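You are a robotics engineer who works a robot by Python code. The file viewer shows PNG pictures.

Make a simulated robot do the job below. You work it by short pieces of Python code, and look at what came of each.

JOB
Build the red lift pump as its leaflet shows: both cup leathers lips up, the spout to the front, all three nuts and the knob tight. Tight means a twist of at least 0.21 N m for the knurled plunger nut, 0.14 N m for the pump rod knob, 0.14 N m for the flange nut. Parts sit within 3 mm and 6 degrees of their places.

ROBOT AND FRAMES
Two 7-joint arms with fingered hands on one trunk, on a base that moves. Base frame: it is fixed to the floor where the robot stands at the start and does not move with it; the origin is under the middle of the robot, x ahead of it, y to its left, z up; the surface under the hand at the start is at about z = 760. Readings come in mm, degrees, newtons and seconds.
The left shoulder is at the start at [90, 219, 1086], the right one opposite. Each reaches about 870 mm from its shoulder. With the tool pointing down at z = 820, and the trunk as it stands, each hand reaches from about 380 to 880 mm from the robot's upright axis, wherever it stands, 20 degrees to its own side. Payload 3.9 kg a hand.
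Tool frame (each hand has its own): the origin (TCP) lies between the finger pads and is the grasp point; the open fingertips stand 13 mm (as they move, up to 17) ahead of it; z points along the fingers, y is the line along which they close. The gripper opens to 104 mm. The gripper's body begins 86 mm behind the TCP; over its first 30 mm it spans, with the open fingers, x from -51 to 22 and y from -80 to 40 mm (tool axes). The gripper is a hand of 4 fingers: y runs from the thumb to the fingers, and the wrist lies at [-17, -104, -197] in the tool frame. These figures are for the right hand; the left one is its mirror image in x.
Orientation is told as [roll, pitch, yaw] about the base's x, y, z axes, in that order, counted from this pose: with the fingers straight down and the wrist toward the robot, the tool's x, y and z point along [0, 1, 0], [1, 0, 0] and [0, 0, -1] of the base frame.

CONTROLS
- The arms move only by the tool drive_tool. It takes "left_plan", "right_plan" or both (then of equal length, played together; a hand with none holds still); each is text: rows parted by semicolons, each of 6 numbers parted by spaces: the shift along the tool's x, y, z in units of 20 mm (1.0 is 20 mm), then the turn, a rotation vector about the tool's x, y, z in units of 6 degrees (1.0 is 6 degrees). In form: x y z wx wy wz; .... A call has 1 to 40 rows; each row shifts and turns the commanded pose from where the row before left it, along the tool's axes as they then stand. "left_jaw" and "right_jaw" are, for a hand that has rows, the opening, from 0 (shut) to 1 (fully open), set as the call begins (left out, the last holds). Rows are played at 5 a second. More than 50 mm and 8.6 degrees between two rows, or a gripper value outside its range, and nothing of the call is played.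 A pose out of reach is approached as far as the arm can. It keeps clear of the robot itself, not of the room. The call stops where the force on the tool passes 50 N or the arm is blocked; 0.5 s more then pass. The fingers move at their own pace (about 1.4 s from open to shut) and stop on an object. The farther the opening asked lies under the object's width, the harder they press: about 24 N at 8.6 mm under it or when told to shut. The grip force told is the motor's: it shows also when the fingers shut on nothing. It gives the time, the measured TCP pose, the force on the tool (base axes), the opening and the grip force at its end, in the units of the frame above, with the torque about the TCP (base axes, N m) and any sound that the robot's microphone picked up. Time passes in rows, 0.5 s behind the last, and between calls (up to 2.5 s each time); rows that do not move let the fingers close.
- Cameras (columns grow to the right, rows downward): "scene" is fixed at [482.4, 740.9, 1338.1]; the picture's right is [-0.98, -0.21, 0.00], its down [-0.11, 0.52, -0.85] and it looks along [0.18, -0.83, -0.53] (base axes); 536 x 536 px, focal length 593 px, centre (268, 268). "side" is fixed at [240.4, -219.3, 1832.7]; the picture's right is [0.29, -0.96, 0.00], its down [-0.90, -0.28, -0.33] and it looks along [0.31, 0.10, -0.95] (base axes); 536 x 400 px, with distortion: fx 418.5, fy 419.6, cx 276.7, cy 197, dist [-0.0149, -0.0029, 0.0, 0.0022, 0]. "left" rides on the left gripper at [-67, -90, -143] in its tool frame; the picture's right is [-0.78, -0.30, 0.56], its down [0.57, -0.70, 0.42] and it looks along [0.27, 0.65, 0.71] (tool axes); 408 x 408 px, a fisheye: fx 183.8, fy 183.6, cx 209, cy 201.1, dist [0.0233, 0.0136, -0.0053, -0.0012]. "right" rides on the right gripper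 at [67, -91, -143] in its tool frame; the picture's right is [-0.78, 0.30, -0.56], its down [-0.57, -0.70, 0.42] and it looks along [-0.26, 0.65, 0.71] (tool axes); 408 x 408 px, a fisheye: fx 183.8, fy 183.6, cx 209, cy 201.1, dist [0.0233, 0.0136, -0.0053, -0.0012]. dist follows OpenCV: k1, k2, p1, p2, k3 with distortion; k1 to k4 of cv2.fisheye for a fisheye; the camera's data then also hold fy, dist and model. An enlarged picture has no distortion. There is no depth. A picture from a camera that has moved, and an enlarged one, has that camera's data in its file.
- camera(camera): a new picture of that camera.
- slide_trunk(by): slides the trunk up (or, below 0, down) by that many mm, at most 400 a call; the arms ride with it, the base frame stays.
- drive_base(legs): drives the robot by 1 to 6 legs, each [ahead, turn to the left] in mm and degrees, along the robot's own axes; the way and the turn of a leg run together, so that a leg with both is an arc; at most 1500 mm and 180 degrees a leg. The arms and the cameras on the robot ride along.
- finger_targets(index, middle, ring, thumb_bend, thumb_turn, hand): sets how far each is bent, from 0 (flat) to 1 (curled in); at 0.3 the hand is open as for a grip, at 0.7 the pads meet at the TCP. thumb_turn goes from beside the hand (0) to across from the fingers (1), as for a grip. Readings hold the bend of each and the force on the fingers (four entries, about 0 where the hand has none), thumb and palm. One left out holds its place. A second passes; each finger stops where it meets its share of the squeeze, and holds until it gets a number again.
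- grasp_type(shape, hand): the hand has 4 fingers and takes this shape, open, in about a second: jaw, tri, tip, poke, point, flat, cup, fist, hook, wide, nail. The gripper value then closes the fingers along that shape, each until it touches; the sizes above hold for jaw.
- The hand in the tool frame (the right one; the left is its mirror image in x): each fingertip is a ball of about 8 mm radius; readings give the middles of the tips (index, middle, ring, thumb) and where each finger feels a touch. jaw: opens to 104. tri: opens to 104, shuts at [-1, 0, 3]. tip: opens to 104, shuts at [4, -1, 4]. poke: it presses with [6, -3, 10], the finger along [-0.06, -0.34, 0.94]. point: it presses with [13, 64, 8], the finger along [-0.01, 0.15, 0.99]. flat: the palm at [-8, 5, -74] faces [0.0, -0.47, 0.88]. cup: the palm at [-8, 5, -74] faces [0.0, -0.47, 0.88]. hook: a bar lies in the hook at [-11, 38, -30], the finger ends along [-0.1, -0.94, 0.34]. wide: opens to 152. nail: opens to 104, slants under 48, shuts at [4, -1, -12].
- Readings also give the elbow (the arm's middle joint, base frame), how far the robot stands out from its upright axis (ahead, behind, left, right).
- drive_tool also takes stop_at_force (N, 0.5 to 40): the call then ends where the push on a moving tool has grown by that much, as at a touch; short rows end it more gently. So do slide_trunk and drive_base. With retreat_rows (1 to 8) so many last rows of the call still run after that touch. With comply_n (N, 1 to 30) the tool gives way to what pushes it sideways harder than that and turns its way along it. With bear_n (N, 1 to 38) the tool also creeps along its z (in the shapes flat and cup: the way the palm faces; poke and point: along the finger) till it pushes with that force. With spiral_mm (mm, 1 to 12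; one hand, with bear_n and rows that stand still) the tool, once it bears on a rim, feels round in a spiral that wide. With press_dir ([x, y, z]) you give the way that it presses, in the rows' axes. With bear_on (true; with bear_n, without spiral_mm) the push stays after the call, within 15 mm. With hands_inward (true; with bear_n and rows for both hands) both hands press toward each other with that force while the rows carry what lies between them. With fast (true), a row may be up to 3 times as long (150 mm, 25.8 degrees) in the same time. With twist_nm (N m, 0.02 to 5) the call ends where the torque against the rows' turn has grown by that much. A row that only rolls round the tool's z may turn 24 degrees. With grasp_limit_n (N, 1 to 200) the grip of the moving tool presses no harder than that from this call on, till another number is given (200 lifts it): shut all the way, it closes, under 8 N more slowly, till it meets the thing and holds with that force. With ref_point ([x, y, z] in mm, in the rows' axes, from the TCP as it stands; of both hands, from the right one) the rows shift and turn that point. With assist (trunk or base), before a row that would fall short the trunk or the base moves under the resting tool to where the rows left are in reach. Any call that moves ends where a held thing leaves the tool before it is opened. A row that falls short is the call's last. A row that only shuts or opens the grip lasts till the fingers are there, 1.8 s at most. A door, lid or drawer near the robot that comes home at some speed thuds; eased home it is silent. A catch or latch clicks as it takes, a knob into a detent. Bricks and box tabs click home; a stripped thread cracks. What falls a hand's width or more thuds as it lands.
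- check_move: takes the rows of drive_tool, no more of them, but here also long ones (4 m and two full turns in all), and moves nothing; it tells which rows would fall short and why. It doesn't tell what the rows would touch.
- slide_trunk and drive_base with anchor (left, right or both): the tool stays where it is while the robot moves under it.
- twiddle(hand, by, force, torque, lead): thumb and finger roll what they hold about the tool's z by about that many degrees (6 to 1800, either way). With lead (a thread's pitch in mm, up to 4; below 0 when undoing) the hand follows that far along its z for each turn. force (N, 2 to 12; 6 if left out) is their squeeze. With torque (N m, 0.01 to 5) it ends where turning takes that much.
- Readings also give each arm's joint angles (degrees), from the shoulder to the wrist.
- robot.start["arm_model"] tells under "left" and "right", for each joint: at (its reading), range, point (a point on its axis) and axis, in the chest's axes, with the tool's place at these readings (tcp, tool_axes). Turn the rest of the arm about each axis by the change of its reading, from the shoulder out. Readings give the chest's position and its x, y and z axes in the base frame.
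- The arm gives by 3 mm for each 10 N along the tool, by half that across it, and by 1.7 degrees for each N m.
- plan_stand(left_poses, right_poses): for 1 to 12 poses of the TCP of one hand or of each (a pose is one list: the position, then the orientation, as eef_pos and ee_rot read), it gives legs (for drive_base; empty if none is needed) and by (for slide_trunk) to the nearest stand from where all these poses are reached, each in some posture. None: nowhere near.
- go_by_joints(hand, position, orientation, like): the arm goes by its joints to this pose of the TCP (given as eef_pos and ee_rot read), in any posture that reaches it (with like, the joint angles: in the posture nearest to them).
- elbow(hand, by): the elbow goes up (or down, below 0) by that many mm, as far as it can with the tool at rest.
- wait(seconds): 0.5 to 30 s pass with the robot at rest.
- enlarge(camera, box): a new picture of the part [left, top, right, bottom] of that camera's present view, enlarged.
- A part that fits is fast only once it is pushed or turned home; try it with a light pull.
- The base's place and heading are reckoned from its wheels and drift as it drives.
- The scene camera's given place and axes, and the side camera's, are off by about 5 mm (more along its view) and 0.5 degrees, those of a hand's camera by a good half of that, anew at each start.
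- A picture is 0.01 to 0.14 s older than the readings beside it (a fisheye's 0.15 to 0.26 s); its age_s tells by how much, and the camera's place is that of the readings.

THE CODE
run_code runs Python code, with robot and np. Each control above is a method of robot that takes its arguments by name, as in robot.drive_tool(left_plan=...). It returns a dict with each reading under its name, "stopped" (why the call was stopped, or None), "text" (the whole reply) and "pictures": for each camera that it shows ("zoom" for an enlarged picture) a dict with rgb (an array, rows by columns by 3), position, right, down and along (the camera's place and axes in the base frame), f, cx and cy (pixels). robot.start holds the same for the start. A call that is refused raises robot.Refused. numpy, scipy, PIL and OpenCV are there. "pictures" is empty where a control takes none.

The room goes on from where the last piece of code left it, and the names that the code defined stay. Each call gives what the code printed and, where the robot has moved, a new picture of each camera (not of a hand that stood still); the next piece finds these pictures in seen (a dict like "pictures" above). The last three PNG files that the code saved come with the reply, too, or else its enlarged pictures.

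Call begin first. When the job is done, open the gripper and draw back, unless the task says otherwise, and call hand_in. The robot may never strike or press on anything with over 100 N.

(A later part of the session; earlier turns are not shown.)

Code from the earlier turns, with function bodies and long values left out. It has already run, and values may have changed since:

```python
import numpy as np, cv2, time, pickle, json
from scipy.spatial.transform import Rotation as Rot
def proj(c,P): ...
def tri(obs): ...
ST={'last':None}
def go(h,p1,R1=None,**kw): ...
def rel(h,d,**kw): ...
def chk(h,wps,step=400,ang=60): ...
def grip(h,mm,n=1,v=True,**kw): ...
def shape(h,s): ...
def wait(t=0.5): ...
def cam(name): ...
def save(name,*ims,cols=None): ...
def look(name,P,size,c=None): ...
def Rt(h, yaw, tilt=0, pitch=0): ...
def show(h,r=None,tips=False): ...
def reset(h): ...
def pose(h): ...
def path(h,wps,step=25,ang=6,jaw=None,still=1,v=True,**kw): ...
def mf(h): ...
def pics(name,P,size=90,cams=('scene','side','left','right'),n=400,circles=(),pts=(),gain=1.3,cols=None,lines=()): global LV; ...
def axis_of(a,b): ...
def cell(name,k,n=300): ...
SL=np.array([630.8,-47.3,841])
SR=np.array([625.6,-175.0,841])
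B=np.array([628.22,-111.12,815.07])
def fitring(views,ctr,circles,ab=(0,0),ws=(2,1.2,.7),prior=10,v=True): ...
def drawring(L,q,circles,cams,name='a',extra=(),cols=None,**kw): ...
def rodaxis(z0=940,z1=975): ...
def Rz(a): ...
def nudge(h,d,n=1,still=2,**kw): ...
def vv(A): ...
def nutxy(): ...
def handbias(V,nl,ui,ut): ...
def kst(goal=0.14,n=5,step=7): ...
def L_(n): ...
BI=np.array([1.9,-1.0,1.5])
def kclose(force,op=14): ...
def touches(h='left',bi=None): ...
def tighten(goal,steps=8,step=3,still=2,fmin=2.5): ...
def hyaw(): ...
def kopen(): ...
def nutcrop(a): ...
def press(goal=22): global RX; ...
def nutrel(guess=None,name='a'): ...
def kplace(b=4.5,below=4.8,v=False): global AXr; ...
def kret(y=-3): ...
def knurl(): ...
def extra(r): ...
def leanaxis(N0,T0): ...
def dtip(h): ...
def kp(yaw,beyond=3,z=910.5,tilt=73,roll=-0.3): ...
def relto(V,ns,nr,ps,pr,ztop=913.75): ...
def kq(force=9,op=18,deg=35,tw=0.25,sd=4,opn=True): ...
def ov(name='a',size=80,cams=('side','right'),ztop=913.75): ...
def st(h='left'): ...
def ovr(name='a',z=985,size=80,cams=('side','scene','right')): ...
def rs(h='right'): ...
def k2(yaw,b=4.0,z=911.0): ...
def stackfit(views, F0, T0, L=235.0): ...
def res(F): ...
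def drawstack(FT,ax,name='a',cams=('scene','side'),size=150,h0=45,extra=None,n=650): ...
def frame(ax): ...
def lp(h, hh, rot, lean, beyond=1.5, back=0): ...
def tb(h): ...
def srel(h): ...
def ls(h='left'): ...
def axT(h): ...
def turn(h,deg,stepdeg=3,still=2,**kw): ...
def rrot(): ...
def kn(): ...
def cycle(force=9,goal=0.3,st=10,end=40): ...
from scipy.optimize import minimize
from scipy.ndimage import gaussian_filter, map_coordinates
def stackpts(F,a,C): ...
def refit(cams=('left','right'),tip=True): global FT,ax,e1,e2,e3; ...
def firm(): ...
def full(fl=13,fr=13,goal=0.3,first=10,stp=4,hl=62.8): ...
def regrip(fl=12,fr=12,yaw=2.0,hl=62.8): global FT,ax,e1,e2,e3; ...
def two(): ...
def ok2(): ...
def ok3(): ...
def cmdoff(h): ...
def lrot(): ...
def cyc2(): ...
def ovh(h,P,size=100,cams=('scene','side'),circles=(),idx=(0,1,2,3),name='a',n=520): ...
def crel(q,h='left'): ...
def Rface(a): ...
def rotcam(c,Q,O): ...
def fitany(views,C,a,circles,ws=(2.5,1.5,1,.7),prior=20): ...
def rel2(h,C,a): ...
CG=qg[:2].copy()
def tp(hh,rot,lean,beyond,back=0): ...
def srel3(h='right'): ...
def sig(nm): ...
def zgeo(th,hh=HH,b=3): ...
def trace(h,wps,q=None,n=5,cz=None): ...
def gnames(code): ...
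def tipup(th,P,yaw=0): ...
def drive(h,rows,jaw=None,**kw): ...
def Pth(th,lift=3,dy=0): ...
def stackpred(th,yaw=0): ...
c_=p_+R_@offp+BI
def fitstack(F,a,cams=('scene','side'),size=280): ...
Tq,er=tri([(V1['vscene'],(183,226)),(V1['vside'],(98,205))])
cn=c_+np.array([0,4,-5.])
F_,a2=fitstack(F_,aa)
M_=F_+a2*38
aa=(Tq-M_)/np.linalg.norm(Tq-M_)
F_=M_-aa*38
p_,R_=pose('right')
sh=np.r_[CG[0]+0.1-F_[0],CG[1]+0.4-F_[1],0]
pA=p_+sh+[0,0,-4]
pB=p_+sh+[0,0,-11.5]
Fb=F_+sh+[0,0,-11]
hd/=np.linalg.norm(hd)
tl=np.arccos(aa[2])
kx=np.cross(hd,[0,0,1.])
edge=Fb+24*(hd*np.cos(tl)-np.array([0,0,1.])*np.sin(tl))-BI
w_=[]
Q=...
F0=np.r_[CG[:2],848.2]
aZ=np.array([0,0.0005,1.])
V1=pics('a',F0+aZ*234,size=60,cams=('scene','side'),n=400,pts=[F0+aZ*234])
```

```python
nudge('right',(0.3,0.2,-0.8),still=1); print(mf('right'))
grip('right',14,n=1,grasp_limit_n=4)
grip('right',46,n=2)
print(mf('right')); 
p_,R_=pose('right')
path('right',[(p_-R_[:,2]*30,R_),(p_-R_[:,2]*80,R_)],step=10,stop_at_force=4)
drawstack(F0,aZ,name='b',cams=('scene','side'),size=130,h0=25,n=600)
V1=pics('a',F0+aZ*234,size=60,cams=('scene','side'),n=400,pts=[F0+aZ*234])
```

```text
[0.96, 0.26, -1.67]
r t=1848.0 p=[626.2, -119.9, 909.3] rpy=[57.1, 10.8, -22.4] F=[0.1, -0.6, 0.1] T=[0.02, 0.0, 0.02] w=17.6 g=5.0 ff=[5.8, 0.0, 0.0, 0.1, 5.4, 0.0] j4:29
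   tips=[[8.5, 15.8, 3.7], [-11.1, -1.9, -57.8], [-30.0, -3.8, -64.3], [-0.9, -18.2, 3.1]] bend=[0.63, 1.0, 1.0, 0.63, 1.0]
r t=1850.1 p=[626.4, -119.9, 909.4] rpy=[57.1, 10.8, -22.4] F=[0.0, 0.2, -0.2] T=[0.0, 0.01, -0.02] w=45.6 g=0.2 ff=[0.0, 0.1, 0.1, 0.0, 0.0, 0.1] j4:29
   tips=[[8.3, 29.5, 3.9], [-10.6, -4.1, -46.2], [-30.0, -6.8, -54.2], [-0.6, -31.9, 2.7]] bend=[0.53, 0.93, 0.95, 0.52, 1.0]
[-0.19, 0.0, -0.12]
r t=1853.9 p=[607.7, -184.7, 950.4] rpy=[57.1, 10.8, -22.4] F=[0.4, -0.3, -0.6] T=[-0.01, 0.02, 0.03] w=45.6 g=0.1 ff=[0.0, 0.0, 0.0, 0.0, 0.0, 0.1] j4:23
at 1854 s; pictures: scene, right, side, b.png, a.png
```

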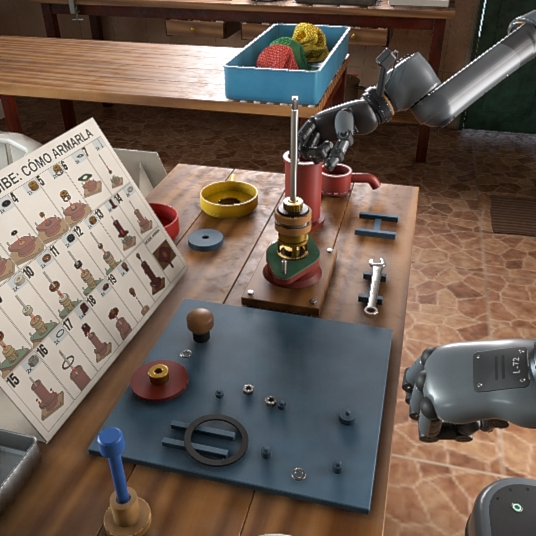

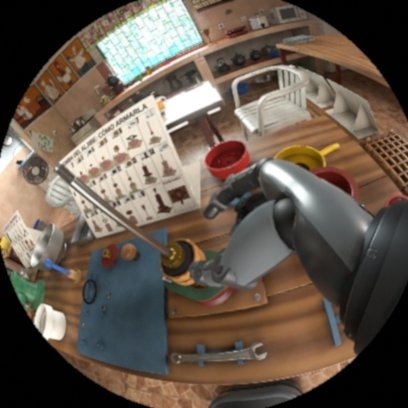

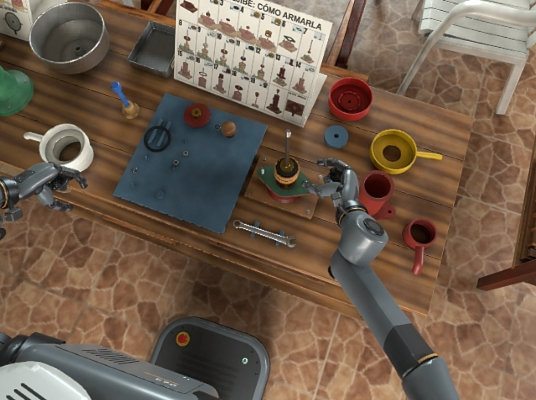

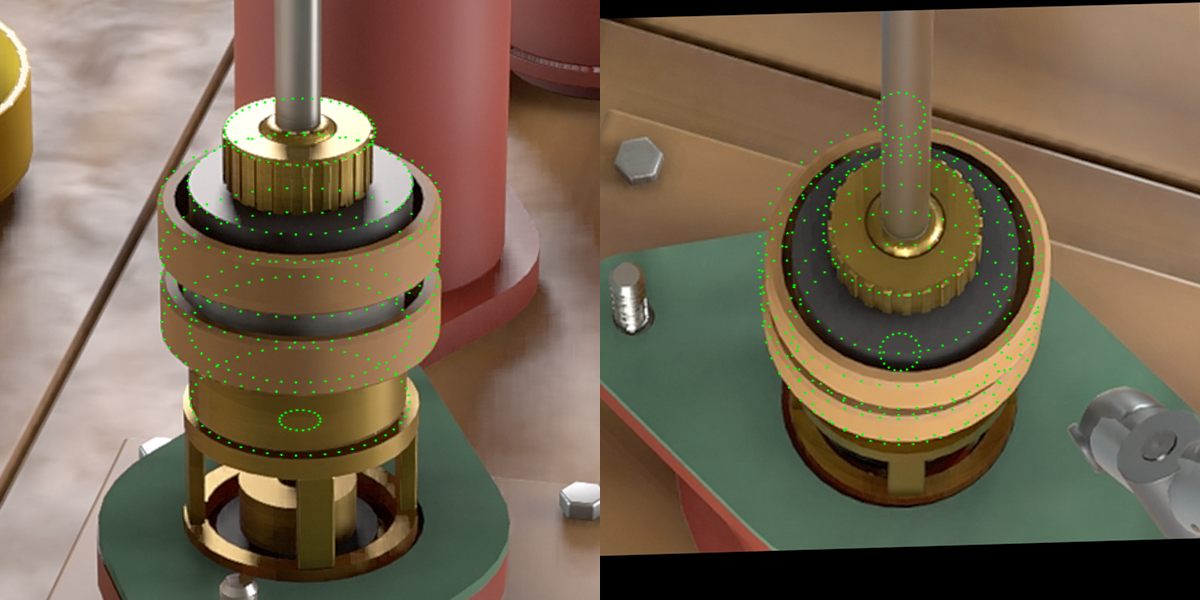

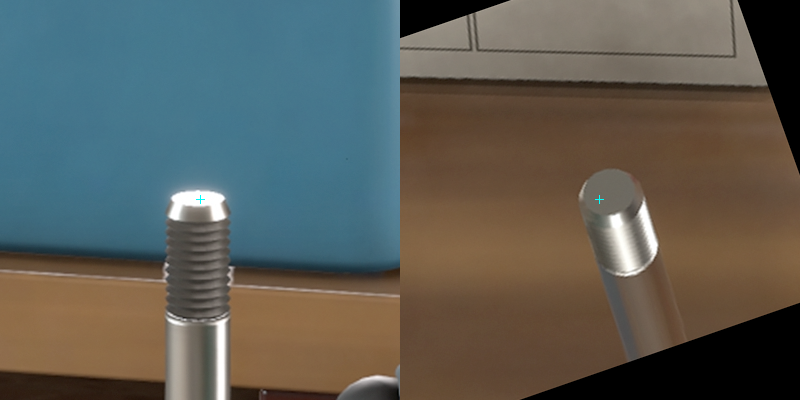

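```python
CY=np.array([646.4,-332.1])
V1=pics('a',np.r_[CY,835],size=220,cams=('scene','side','right'),n=520)
```

```text
at 1854 s; pictures: a.png
```

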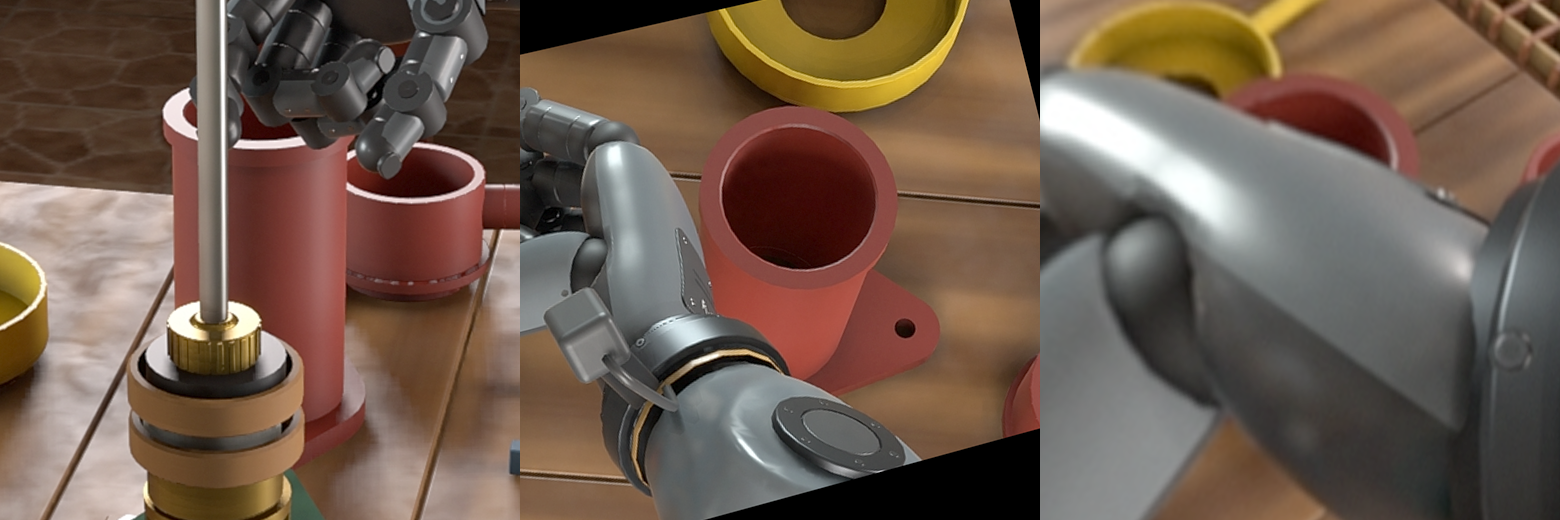

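```python
p_,R_=pose('right')
RC=Rt('right',-50,85,0); print(RC.round(2))
w_=[(p_-R_[:,2]*40+[0,0,20],R_),(np.array([560,-400,1010.]),RC)]
print(chk('right',w_)); trace('right',w_+[(np.r_[CY,870],RC),(np.r_[CY,1205],RC),(np.r_[B[:2],1205],RC),(np.r_[B[:2],1050],RC),(np.r_[B[:2],922],RC)])
path('right',w_,step=25)
save('a',*[cell('scene',k,300) for k in range(13,22)],cols=5)
```

```text
[[ 0.07  0.64  0.76]
 [ 0.06 -0.77  0.64]
 [ 1.    0.   -0.09]]
every row is in reach
right fingertips at the last pose, as now bent (base frame): [[582.0, -420.0, 1018.0], [520.0, -427.0, 1002.0], [511.0, -431.0, 984.0], [541.0, -374.0, 1008.0]]
[ 599. -218.  992.] [array([ 13.,  74., -14., 124.,  64., -41.,  93.]), np.float64(0.0), np.float64(20.0), array([ 139., -496., 1052.])]
[ 560. -400. 1010.] [array([-13.,  28.,  19., 127.,  42., -32.,  81.]), np.float64(0.0), np.float64(17.0), array([  28., -366.,  876.])]
[ 646. -332.  870.] [array([ -2.,  16.,   4., 103.,  31., -15.,  73.]), np.float64(0.0), np.float64(39.0), array([  86., -306.,  848.])]
[ 646. -332. 1205.] [array([ 27.,  27.,  15., 121.,  25., -64.,  93.]), np.float64(0.0), np.float64(23.0), array([ 234., -347.,  916.])]
[ 628. -111. 1205.] [array([ 34.,   7., -14., 124., -14., -72., 109.]), np.float64(0.0), np.float64(20.0), array([ 261., -232.,  902.])]
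[ 628. -111. 1050.] [array([  9.,   4., -20., 120., -26., -46., 114.]), np.float64(0.0), np.float64(24.0), array([ 143., -232.,  844.])]
[ 628. -111.  922.] [array([ -4.,  -5., -17., 106., -38., -21., 118.]), np.float64(0.0), np.float64(18.0), array([  78., -190.,  837.])]
r t=1857.0 p=[558.7, -400.6, 1009.5] rpy=[85.1, 0.0, -49.9] F=[-0.2, -0.4, -0.9] T=[0.0, 0.0, 0.01] w=45.6 g=0.1 ff=[0.1, 0.0, 0.1, 0.1, 0.1, 0.1] j7:25
at 1857 s; pictures: scene, right, side, a.png
```

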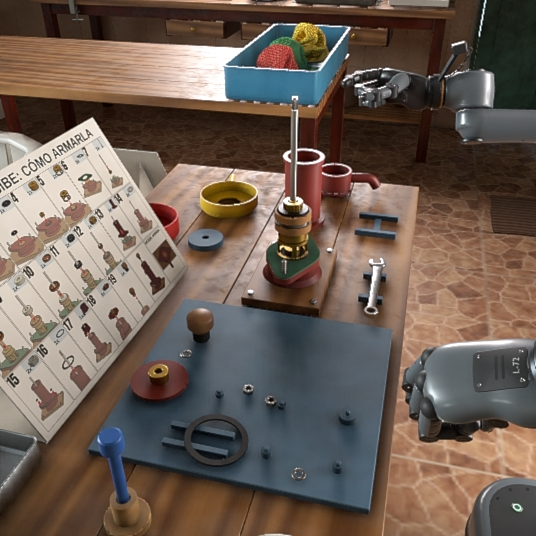

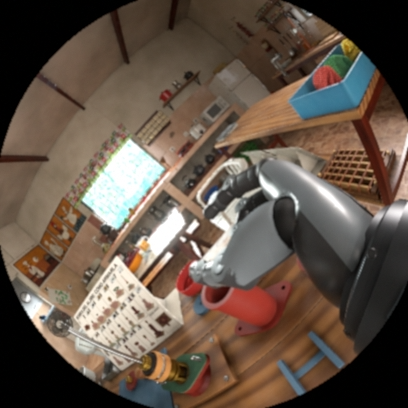

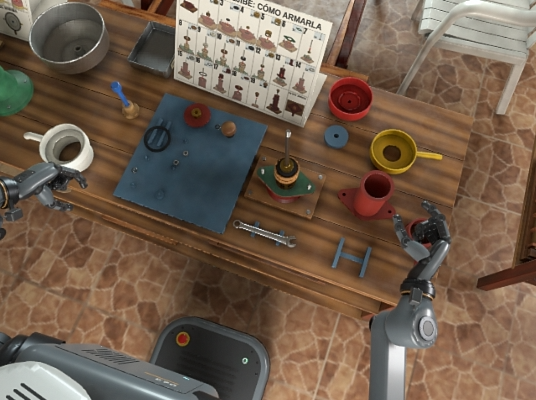

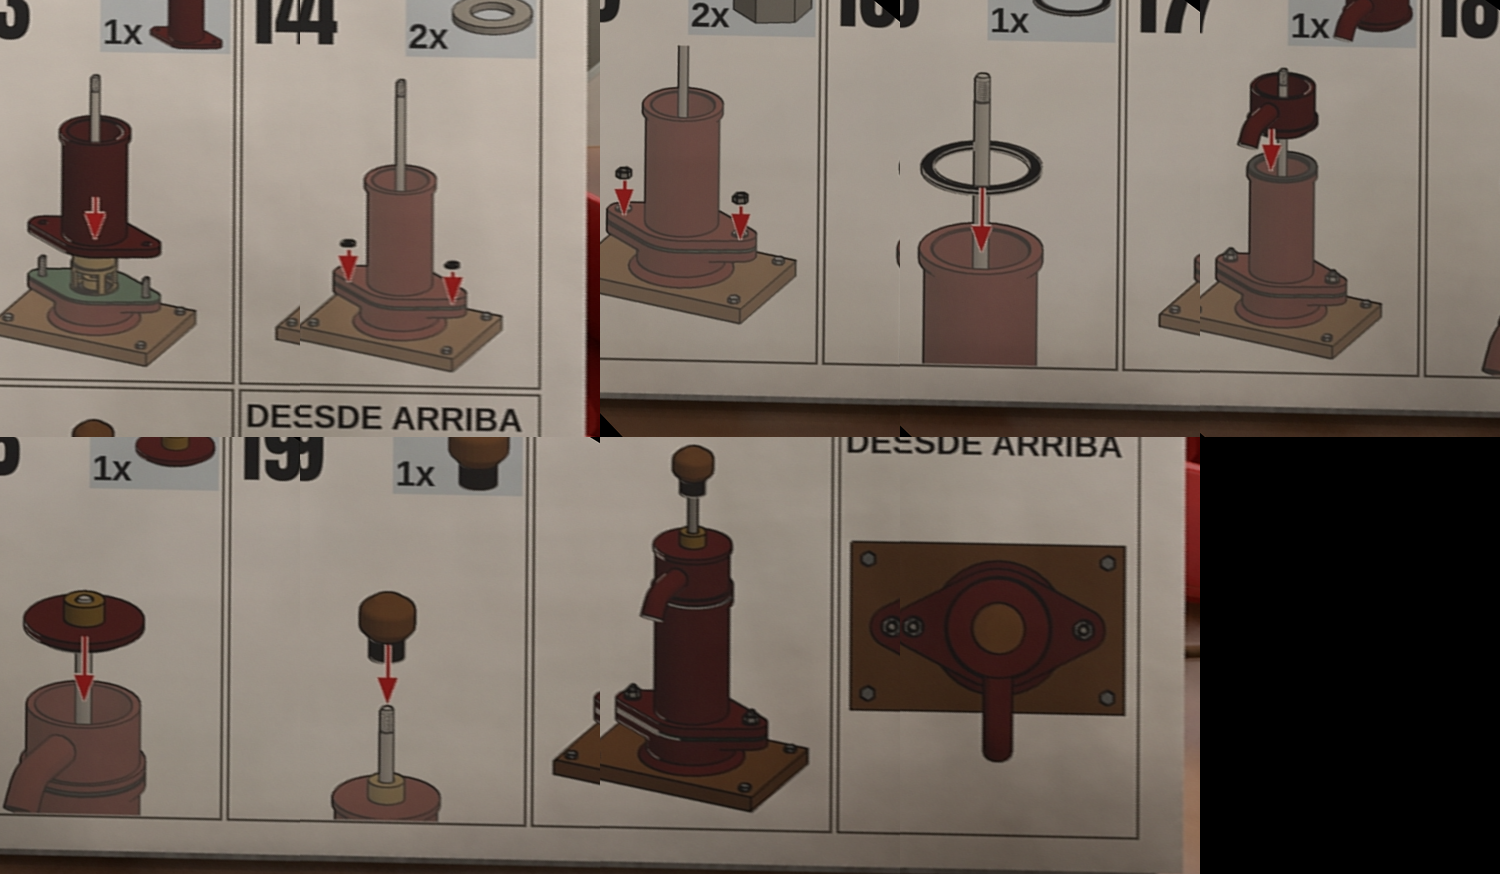

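```python
print(ST['last']['right_joint angles'],ST['last']['right_elbow'])
Ct=np.r_[CY,902.4]
V1=pics('a',Ct,size=110,cams=('scene','side'),n=500)
qc=fitring([V1['scene'],V1['side']],Ct,[(30.7,0),(39.5,0)])
drawring(V1,qc,[(30.7,0),(39.5,0),(39.5,-8),(36,-20),(36,-40)],('scene','side'))
RX=rodaxis(940,990); print(RX, rodaxis(1020,1060))
hl=np.array([651.6,-268,774.5]); hr=np.array([640.8,-395,774.5])
V2=pics('b',np.r_[CY,775],size=190,cams=('side','right'),n=650,circles=[(hl,4.5),(hr,4.5)])
```

```text
[-23.7, 54.2, 8.6, 118.2, -5.6, -9.3, 147.0] [-3.4, -460.1, 971.4]
ring [ 646.51 -332.09  902.69   -0.21    0.48] n 205 med 0.17
axis [ 629.38 -112.93] [-2.4   1.85]
axis [ 629.38 -113.24] [0.05 0.3 ]
[ 629.38 -112.93] [ 629.38 -113.24]
at 1857 s; pictures: a.png, b.png
```

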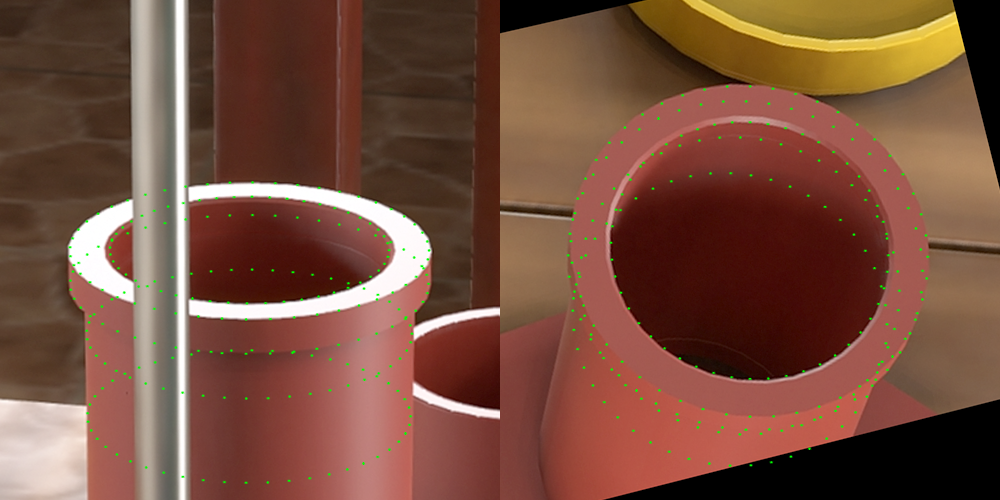

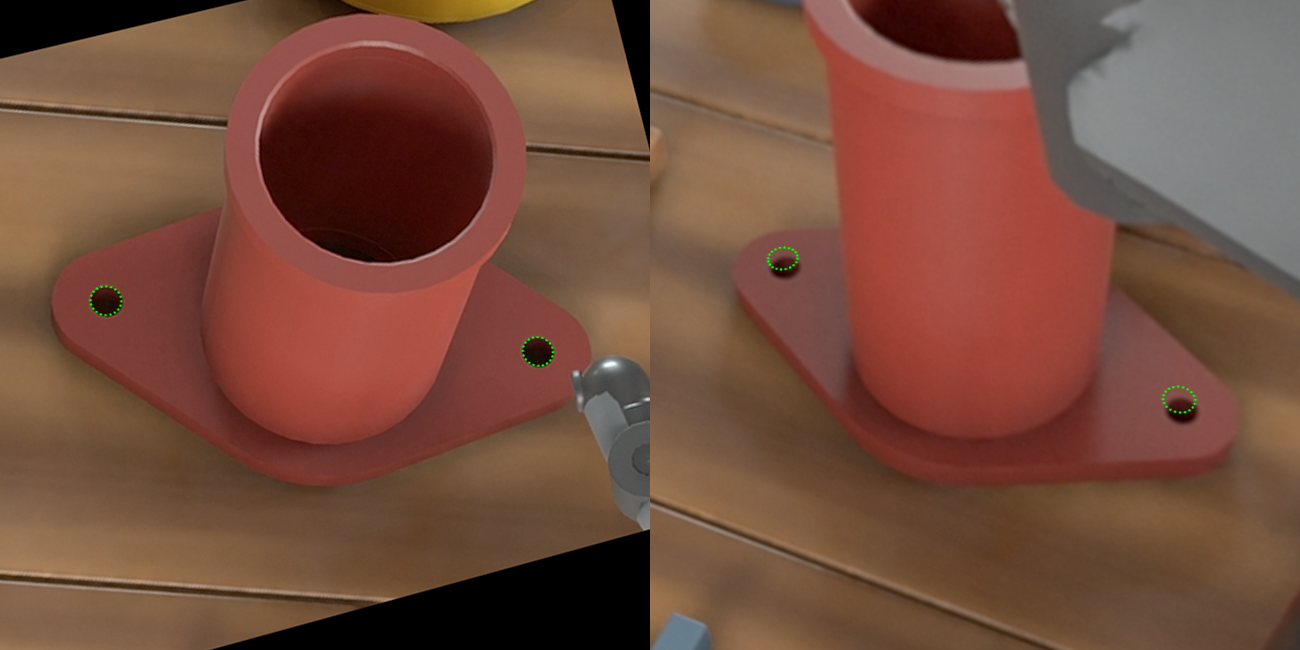

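```python
CY=qc[:2].copy()
shape('right','jaw'); grip('right',104,grasp_limit_n=200)
RC=Rt('right',-48,86,0); zt=RC[:,2]
pG=np.r_[CY,868]-BI+RC@np.array([0,0,-1.])
w_=[(pG-zt*55+[0,0,90],RC),(pG-zt*45+[0,0,10],RC)]
print(chk('right',w_+[(pG,RC),(pG+[0,0,335],RC),(np.r_[B[:2],1203],RC),(np.r_[B[:2],1050],RC),(np.r_[B[:2],920],RC)]))
path('right',w_,step=15,stop_at_force=5)
go('right',pG,RC,step=10,stop_at_force=4,still=2); show('right',tips=True)
ovh('right',np.r_[CY,860],size=200,cams=('scene','side','right'),circles=[(np.r_[CY,868],36)])
```

```text
r t=1858.3 p=[558.7, -400.3, 1009.4] rpy=[85.1, 0.1, -49.9] F=[0.0, 0.0, 0.2] T=[0.0, 0.01, 0.01] w=94.1 g=0.2 ff=[0.0, 0.0, 0.0, 0.0, 0.0, 0.1] j7:25
   tips=[[12.0, 58.8, 2.6], [-11.7, 60.0, 3.4], [-34.4, 58.9, 1.6], [0.0, -59.9, 1.5]] bend=[0.31, 0.3, 0.3, 0.36, 0.97]
every row is in reach
right fingertips at the last pose, as now bent (base frame): [[672.0, -153.0, 932.0], [672.0, -154.0, 909.0], [668.0, -157.0, 885.0], [590.0, -66.0, 920.0]]
r t=1865.4 p=[611.9, -363.4, 878.0] rpy=[86.3, 0.1, -48.5] F=[-0.2, -0.3, 0.2] T=[0.01, -0.02, -0.05] w=94.1 g=0.2 ff=[0.0, 0.0, 0.0, 0.1, 0.0, 0.0] j7:40
r t=1868.2 p=[643.3, -332.3, 866.3] rpy=[86.3, 0.1, -48.1] F=[0.4, -1.3, -0.8] T=[0.0, 0.01, 0.0] w=94.1 g=0.1 ff=[0.1, 0.0, 0.0, 0.0, 0.1, 0.0] j7:44
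r t=1868.2 p=[643.3, -332.3, 866.3] rpy=[86.3, 0.1, -48.1] F=[0.4, -1.3, -0.8] T=[0.0, 0.01, 0.0] w=94.1 g=0.1 ff=[0.1, 0.0, 0.0, 0.0, 0.1, 0.0] j7:44
   tips=[[12.0, 58.8, 2.6], [-11.7, 60.0, 3.4], [-34.4, 58.9, 1.6], [0.0, -59.9, 1.5]] bend=[0.31, 0.3, 0.3, 0.36, 0.97]
at 1871 s; pictures: scene, right, side, a.png
```

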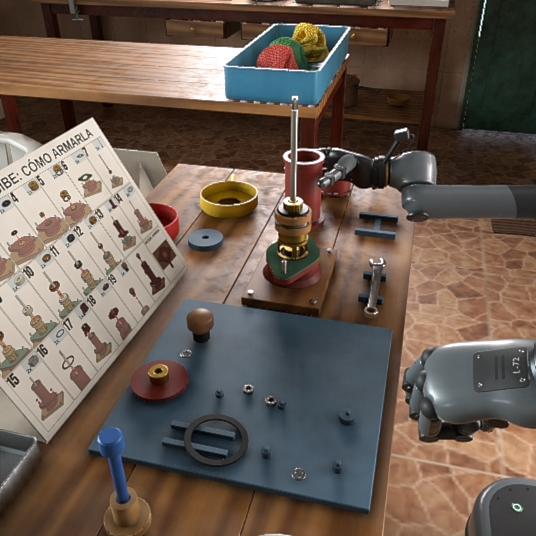

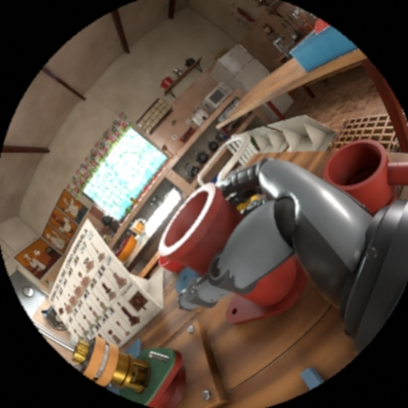

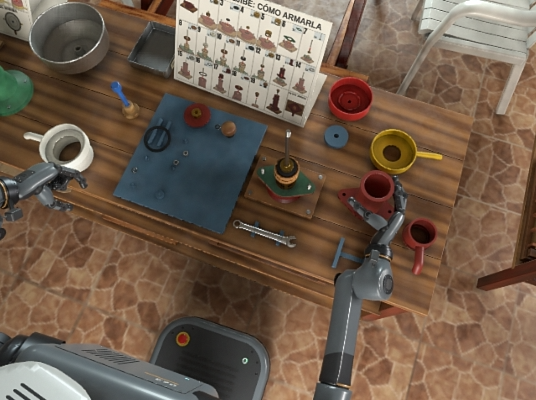

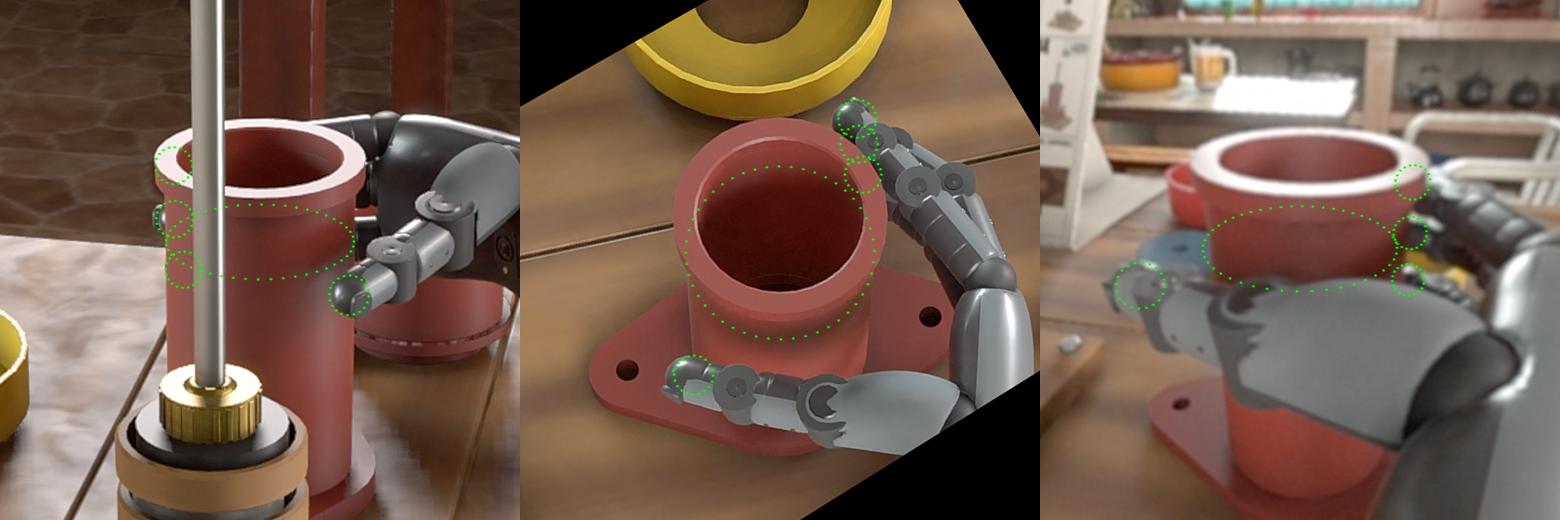

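```python
nudge('right',zt*2+[0,0,0],still=1)
grip('right',76,n=2,v=False,grasp_limit_n=24)
grip('right',50,n=4); wait(0.5); show('right',tips=True); print(mf('right'),ST['last'].get('right_touch'))
reset('right')
rel('right',(0,0,12),step=3,still=3); show('right',tips=True); print(mf('right'),ST['last'].get('right_touch'))
Ct=np.r_[CY,902.6+9]
V1=pics('a',Ct,size=110,cams=('scene','side'),n=500)
qc=fitring([V1['scene'],V1['side']],Ct,[(30.7,0),(39.5,0)])
drawring(V1,qc,[(30.7,0),(39.5,0),(39.5,-8),(36,-20),(36,-40)],('scene','side'))
```

```text
r t=1876.0 p=[646.3, -331.1, 865.3] rpy=[86.3, 0.0, -48.1] F=[1.9, -0.9, -0.5] T=[0.01, -0.06, -0.03] w=64.0 g=23.6 ff=[13.3, 7.6, 4.0, 0.0, 22.8, 0.1] j7:44
   tips=[[11.0, 41.6, 3.9], [-10.6, 42.7, 4.2], [-33.5, 43.6, 0.2], [0.6, -39.3, 3.3]] bend=[0.43, 0.43, 0.42, 0.48, 1.0]
r t=1876.6 p=[646.3, -331.1, 865.3] rpy=[86.4, -0.1, -48.0] F=[2.3, -0.7, -0.8] T=[0.0, -0.04, -0.02] w=64.0 g=23.8 ff=[13.4, 7.6, 4.1, 0.0, 22.9, 0.0] j7:44
   tips=[[11.0, 41.6, 3.9], [-10.6, 42.7, 4.2], [-33.5, 43.6, 0.2], [0.6, -39.3, 3.3]] bend=[0.43, 0.43, 0.42, 0.48, 1.0]
[1.72, -0.71, 0.63] [[11.5, 37.9, 2.4], [-11.4, 38.2, 3.3], [-33.1, 38.8, -1.0], [-0.8, -33.9, -0.4]]
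r t=1878.2 p=[647.4, -332.1, 875.6] rpy=[85.9, 0.1, -48.1] F=[0.3, -0.2, -14.7] T=[0.04, 0.01, -0.01] w=62.9 g=23.7 ff=[13.3, 7.0, 3.6, 0.0, 23.6, 0.0] j7:43
r t=1878.2 p=[647.4, -332.1, 875.6] rpy=[85.9, 0.1, -48.1] F=[0.3, -0.2, -14.7] T=[0.04, 0.01, -0.01] w=62.9 g=23.7 ff=[13.3, 7.0, 3.6, 0.0, 23.6, 0.0] j7:43
   tips=[[11.3, 40.6, 4.7], [-11.0, 42.1, 4.0], [-33.5, 43.6, 0.2], [-3.1, -39.5, 3.1]] bend=[0.44, 0.43, 0.42, 0.48, 1.0]
[0.18, -0.11, -15.21] [[10.7, 35.8, 2.4], [-10.6, 37.7, 2.7], [-33.6, 39.2, 0.3], [-3.1, -35.3, 0.2]]
ring [ 644.45 -331.74  911.7     1.01    1.02] n 123 med 0.21
at 1878 s; pictures: scene, right, side, a.png
```

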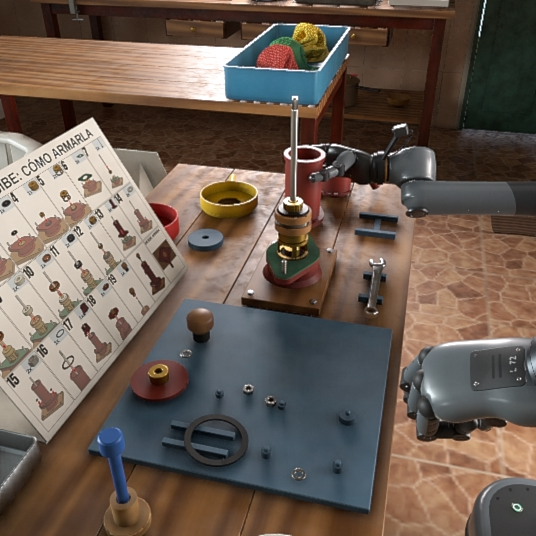

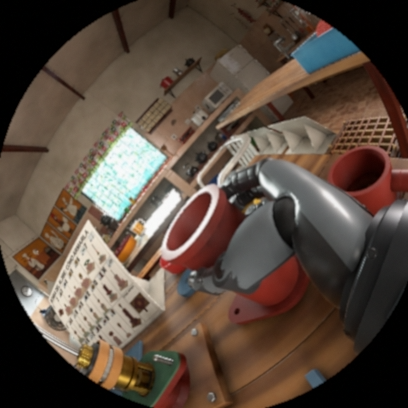

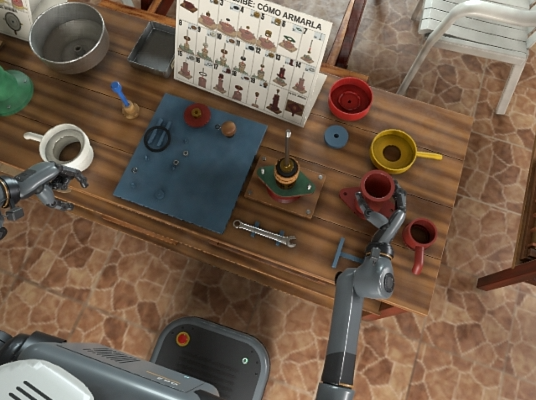

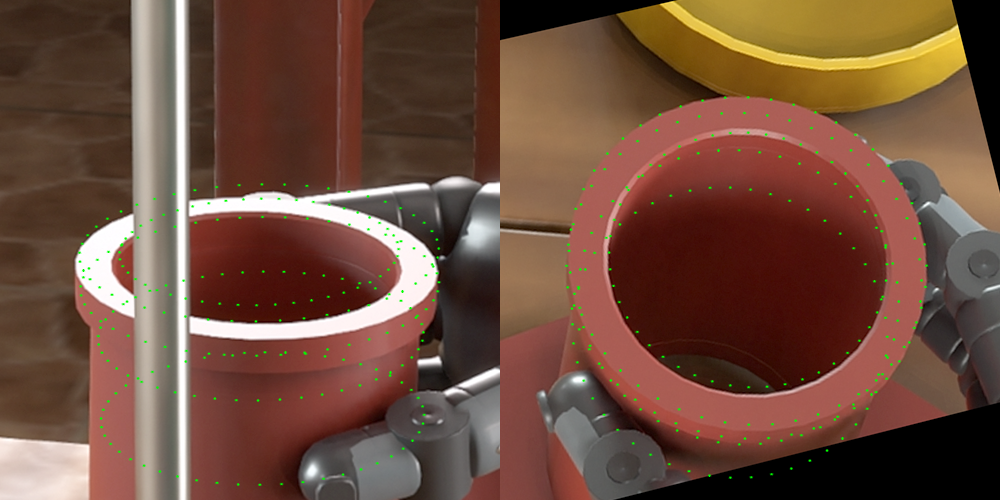

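```python
def cyltop(C,ab=(0,0),name='a',show_=True,cams=('scene','side')):
    V=pics(name,C,size=110,cams=cams,n=500)
    best=None
    q=fitring([V[c] for c in cams],C,[(30.7,0),(39.5,0)],ab=ab,ws=(3,2,1.2,.7))
    drawring(V,q,[(30.7,0),(39.5,0),(39.5,-8),(36,-20),(36,-40)],cams,name=name); return q
q1=cyltop(np.array([644.4,-331.7,908]))
wait(6); show('right',tips=True)
q2=cyltop(q1[:3],q1[3:],name='b')
```

```text
ring [ 645.09 -331.99  907.93   -1.6     1.73] n 201 med 0.19
r t=1884.2 p=[647.5, -331.8, 875.5] rpy=[85.9, 0.0, -48.1] F=[0.6, -0.6, -15.3] T=[0.05, -0.03, 0.04] w=63.0 g=23.9 ff=[13.6, 6.9, 2.9, 0.0, 22.8, 0.1] j7:43
   tips=[[11.3, 40.6, 4.7], [-11.0, 42.1, 4.0], [-33.0, 43.1, -0.8], [0.2, -39.9, 3.7]] bend=[0.44, 0.44, 0.43, 0.48, 1.0]
ring [ 645.7  -332.35  909.21   -0.59   -0.06] n 203 med 0.21
at 1884 s; pictures: scene, side, a.png, b.png
```

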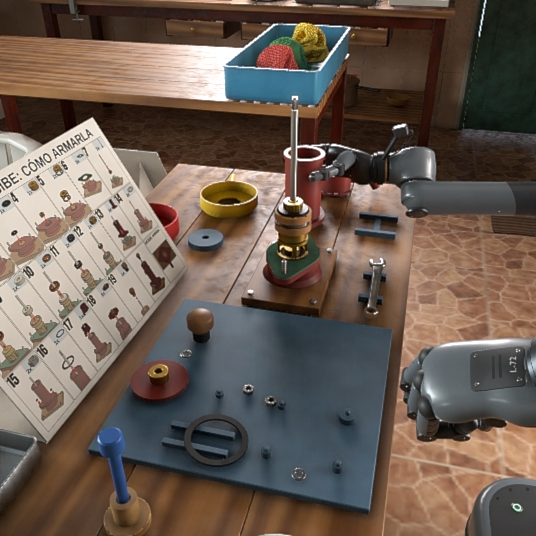

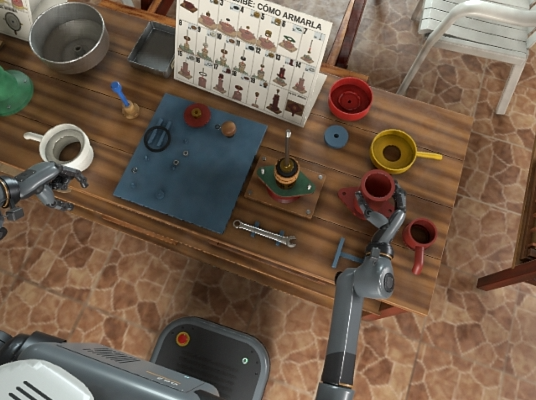

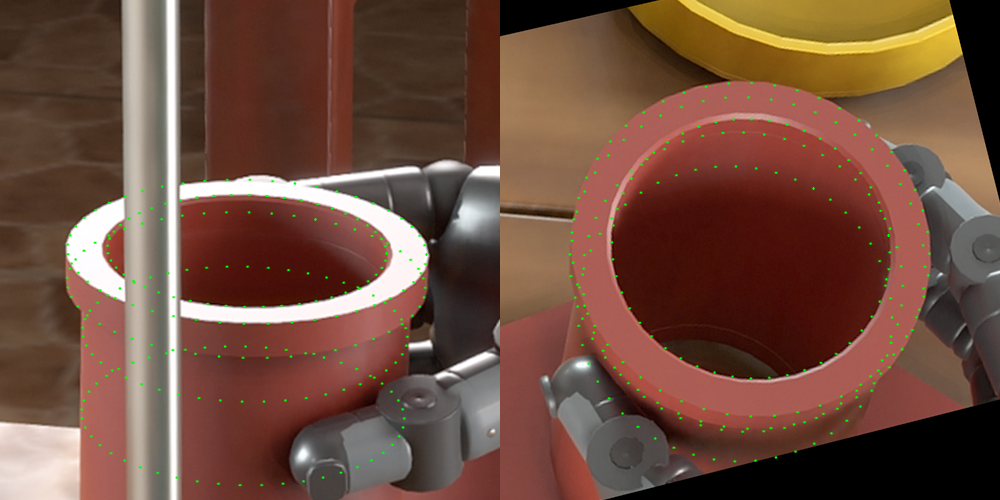

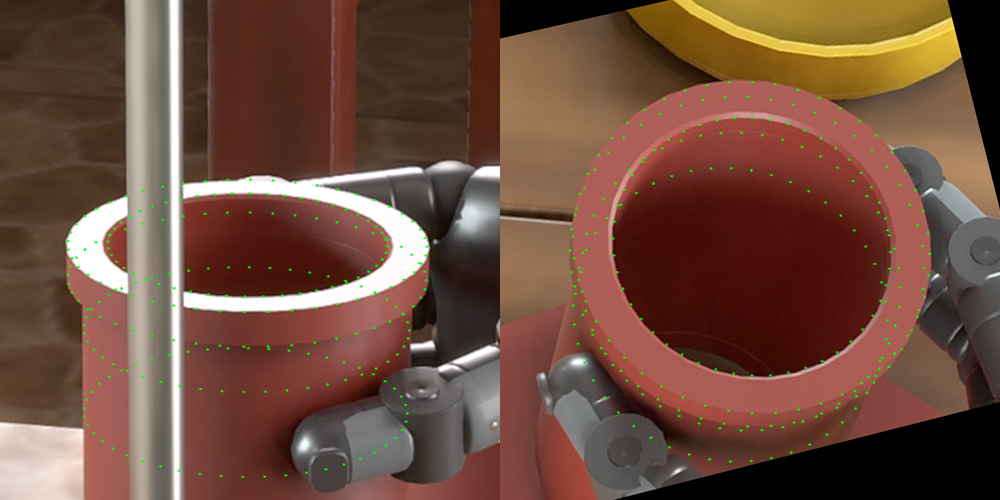

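```python
print(cmdoff('right'))
p_,R_=pose('right'); offc=R_.T@(q2[:3]-p_); RC2=Rz(2.57)@R_
def cp(top,R=None):
    R=RC2 if R is None else R
    return np.array(top,float)-R@offc,R
def ease(h,p1,R1,vmax=12,**kw):
    p,R=pose(h); L=np.linalg.norm(p1-p); rv=Rot.from_matrix(R1@R.T).as_rotvec()
    n=max(2,int(np.ceil(L/vmax*1.5)),int(np.ceil(np.degrees(np.linalg.norm(rv))/3))); s=np.arange(1,n+1)/n; s=s*s*(3-2*s)
    return path(h,[(p+(p1-p)*k,Rot.from_rotvec(rv*k).as_matrix()@R) for k in s],step=49,ang=8.5,**kw)
ease('right',*cp((CY[0],CY[1]+30,1236)),vmax=16); print(mf('right'))
assert ST['last']['right_finger forces'][4]>15 and ST['last']['right_contact_force'][2]<-12
show('right',tips=True)
ease('right',*cp((RX[0],RX[1],1236)),vmax=14,still=3); show('right',tips=True)
V1=pics('a',np.r_[RX,1130],size=240,cams=('scene','side'),n=600,circles=[(np.r_[RX,1236],39.5),(np.r_[RX,1099],30.7),(np.r_[SL[:2]-B[:2]+RX,1108],4.5),(np.r_[SR[:2]-B[:2]+RX,1108],4.5)])
```

```text
[-2.8  1.2  3.6]
r t=1891.9 p=[647.2, -297.5, 1206.2] rpy=[85.7, 0.2, -45.6] F=[0.2, 0.0, -14.2] T=[0.04, 0.01, -0.01] w=62.8 g=24.1 ff=[13.1, 6.8, 2.7, 0.0, 22.0, 0.1] j4:23
[0.15, 0.06, -15.34]
r t=1891.9 p=[647.2, -297.5, 1206.2] rpy=[85.7, 0.2, -45.6] F=[0.2, 0.0, -14.2] T=[0.04, 0.01, -0.01] w=62.8 g=24.1 ff=[13.1, 6.8, 2.7, 0.0, 22.0, 0.1] j4:23
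   tips=[[11.3, 40.6, 4.7], [-11.0, 42.1, 4.0], [-33.0, 43.1, -0.8], [0.2, -39.9, 3.7]] bend=[0.44, 0.44, 0.43, 0.48, 1.0]
r t=1897.8 p=[630.5, -113.5, 1202.8] rpy=[86.4, 0.0, -45.2] F=[0.0, 0.1, -14.8] T=[0.0, -0.02, 0.02] w=62.1 g=24.4 ff=[12.8, 7.2, 2.2, 0.0, 21.3, 0.0] j4:16
r t=1897.8 p=[630.5, -113.5, 1202.8] rpy=[86.4, 0.0, -45.2] F=[0.0, 0.1, -14.8] T=[0.0, -0.02, 0.02] w=62.1 g=24.4 ff=[12.8, 7.2, 2.2, 0.0, 21.3, 0.0] j4:16
   tips=[[11.3, 40.6, 4.7], [-11.0, 42.1, 4.0], [-33.6, 42.8, 1.8], [0.2, -39.9, 3.7]] bend=[0.44, 0.44, 0.43, 0.49, 1.0]
at 1898 s; pictures: scene, right, side, a.png
```

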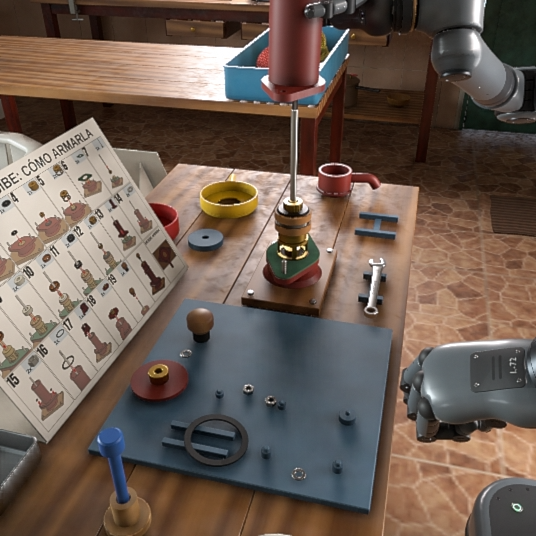

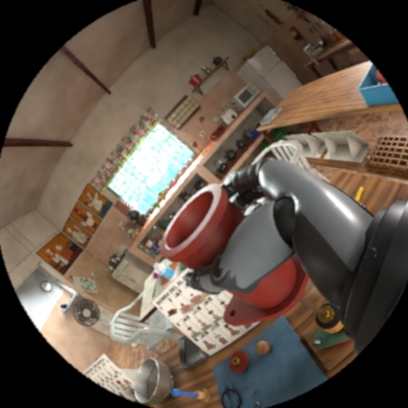

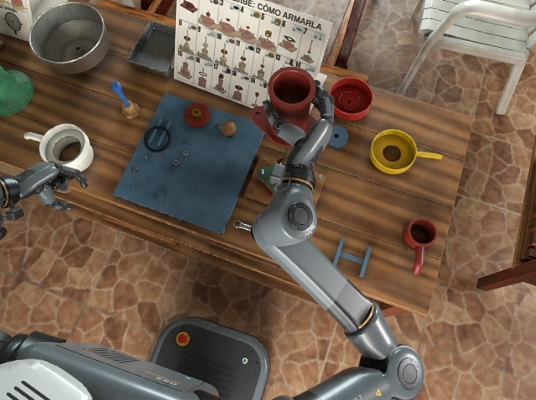

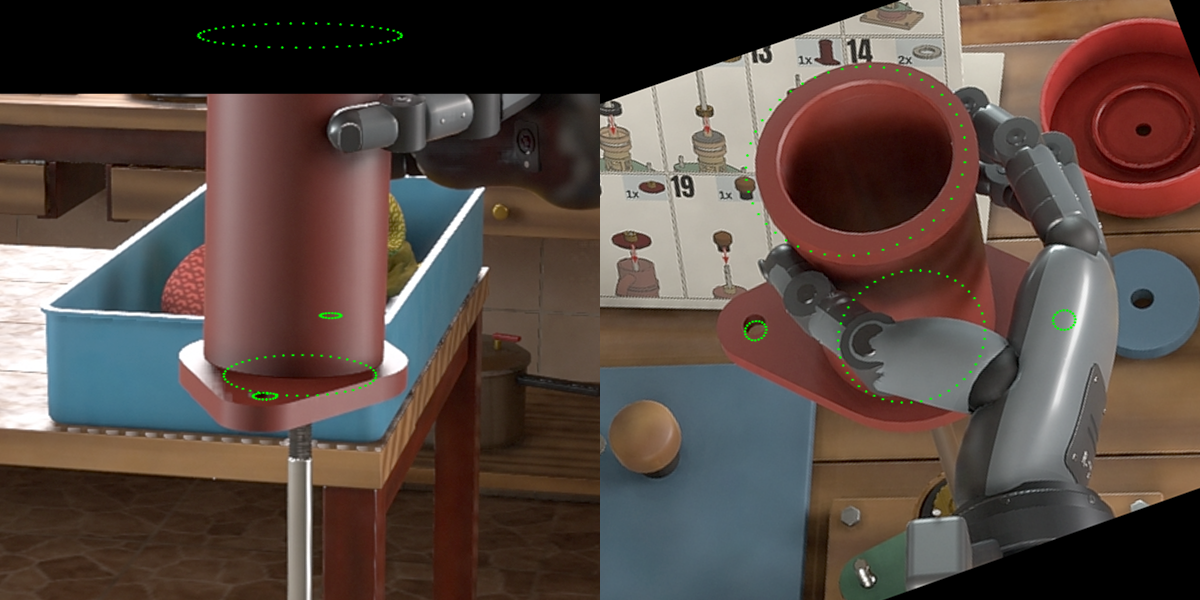

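```python
ease('right',*cp((RX[0]-1,RX[1]+1,1190)),vmax=6,stop_at_force=4)
ease('right',*cp((RX[0]-1,RX[1]+1,1049)),vmax=10,still=4); show('right',tips=True); print(mf('right'))
p_,R_=pose('right'); Ct=p_+R_@offc
q2=cyltop(Ct)
dS=(SL-SR)/2; dS[2]=0
Bt=q2[:3]-axis_of(*q2[3:])*128
V1=pics('b',Bt,size=190,cams=('scene','side'),n=700,circles=[(Bt+dS,4.5),(Bt-dS,4.5),(Bt,36)])
```

```text
r t=1900.9 p=[630.7, -109.8, 1156.6] rpy=[86.4, 0.0, -45.2] F=[0.0, -0.5, -15.0] T=[-0.05, 0.02, -0.01] w=62.1 g=24.3 ff=[13.0, 7.0, 2.4, 0.0, 21.6, 0.0] j4:17
r t=1906.6 p=[628.4, -112.7, 1016.1] rpy=[85.9, -0.2, -45.6] F=[-0.2, 0.5, -15.0] T=[0.03, -0.02, 0.0] w=61.9 g=24.3 ff=[12.8, 6.8, 2.6, 0.0, 21.7, 0.1] j7:26
r t=1906.6 p=[628.4, -112.7, 1016.1] rpy=[85.9, -0.2, -45.6] F=[-0.2, 0.5, -15.0] T=[0.03, -0.02, 0.0] w=61.9 g=24.3 ff=[12.8, 6.8, 2.6, 0.0, 21.7, 0.1] j7:26
   tips=[[11.3, 40.6, 4.7], [-11.0, 42.1, 4.0], [-33.0, 42.6, 0.4], [0.2, -39.9, 3.7]] bend=[0.44, 0.44, 0.43, 0.49, 1.0]
[-0.06, -0.02, -15.28]
ring [ 628.17 -115.71 1048.49   -2.02    1.  ] n 137 med 0.24
at 1907 s; pictures: scene, right, side, a.png, b.png
```

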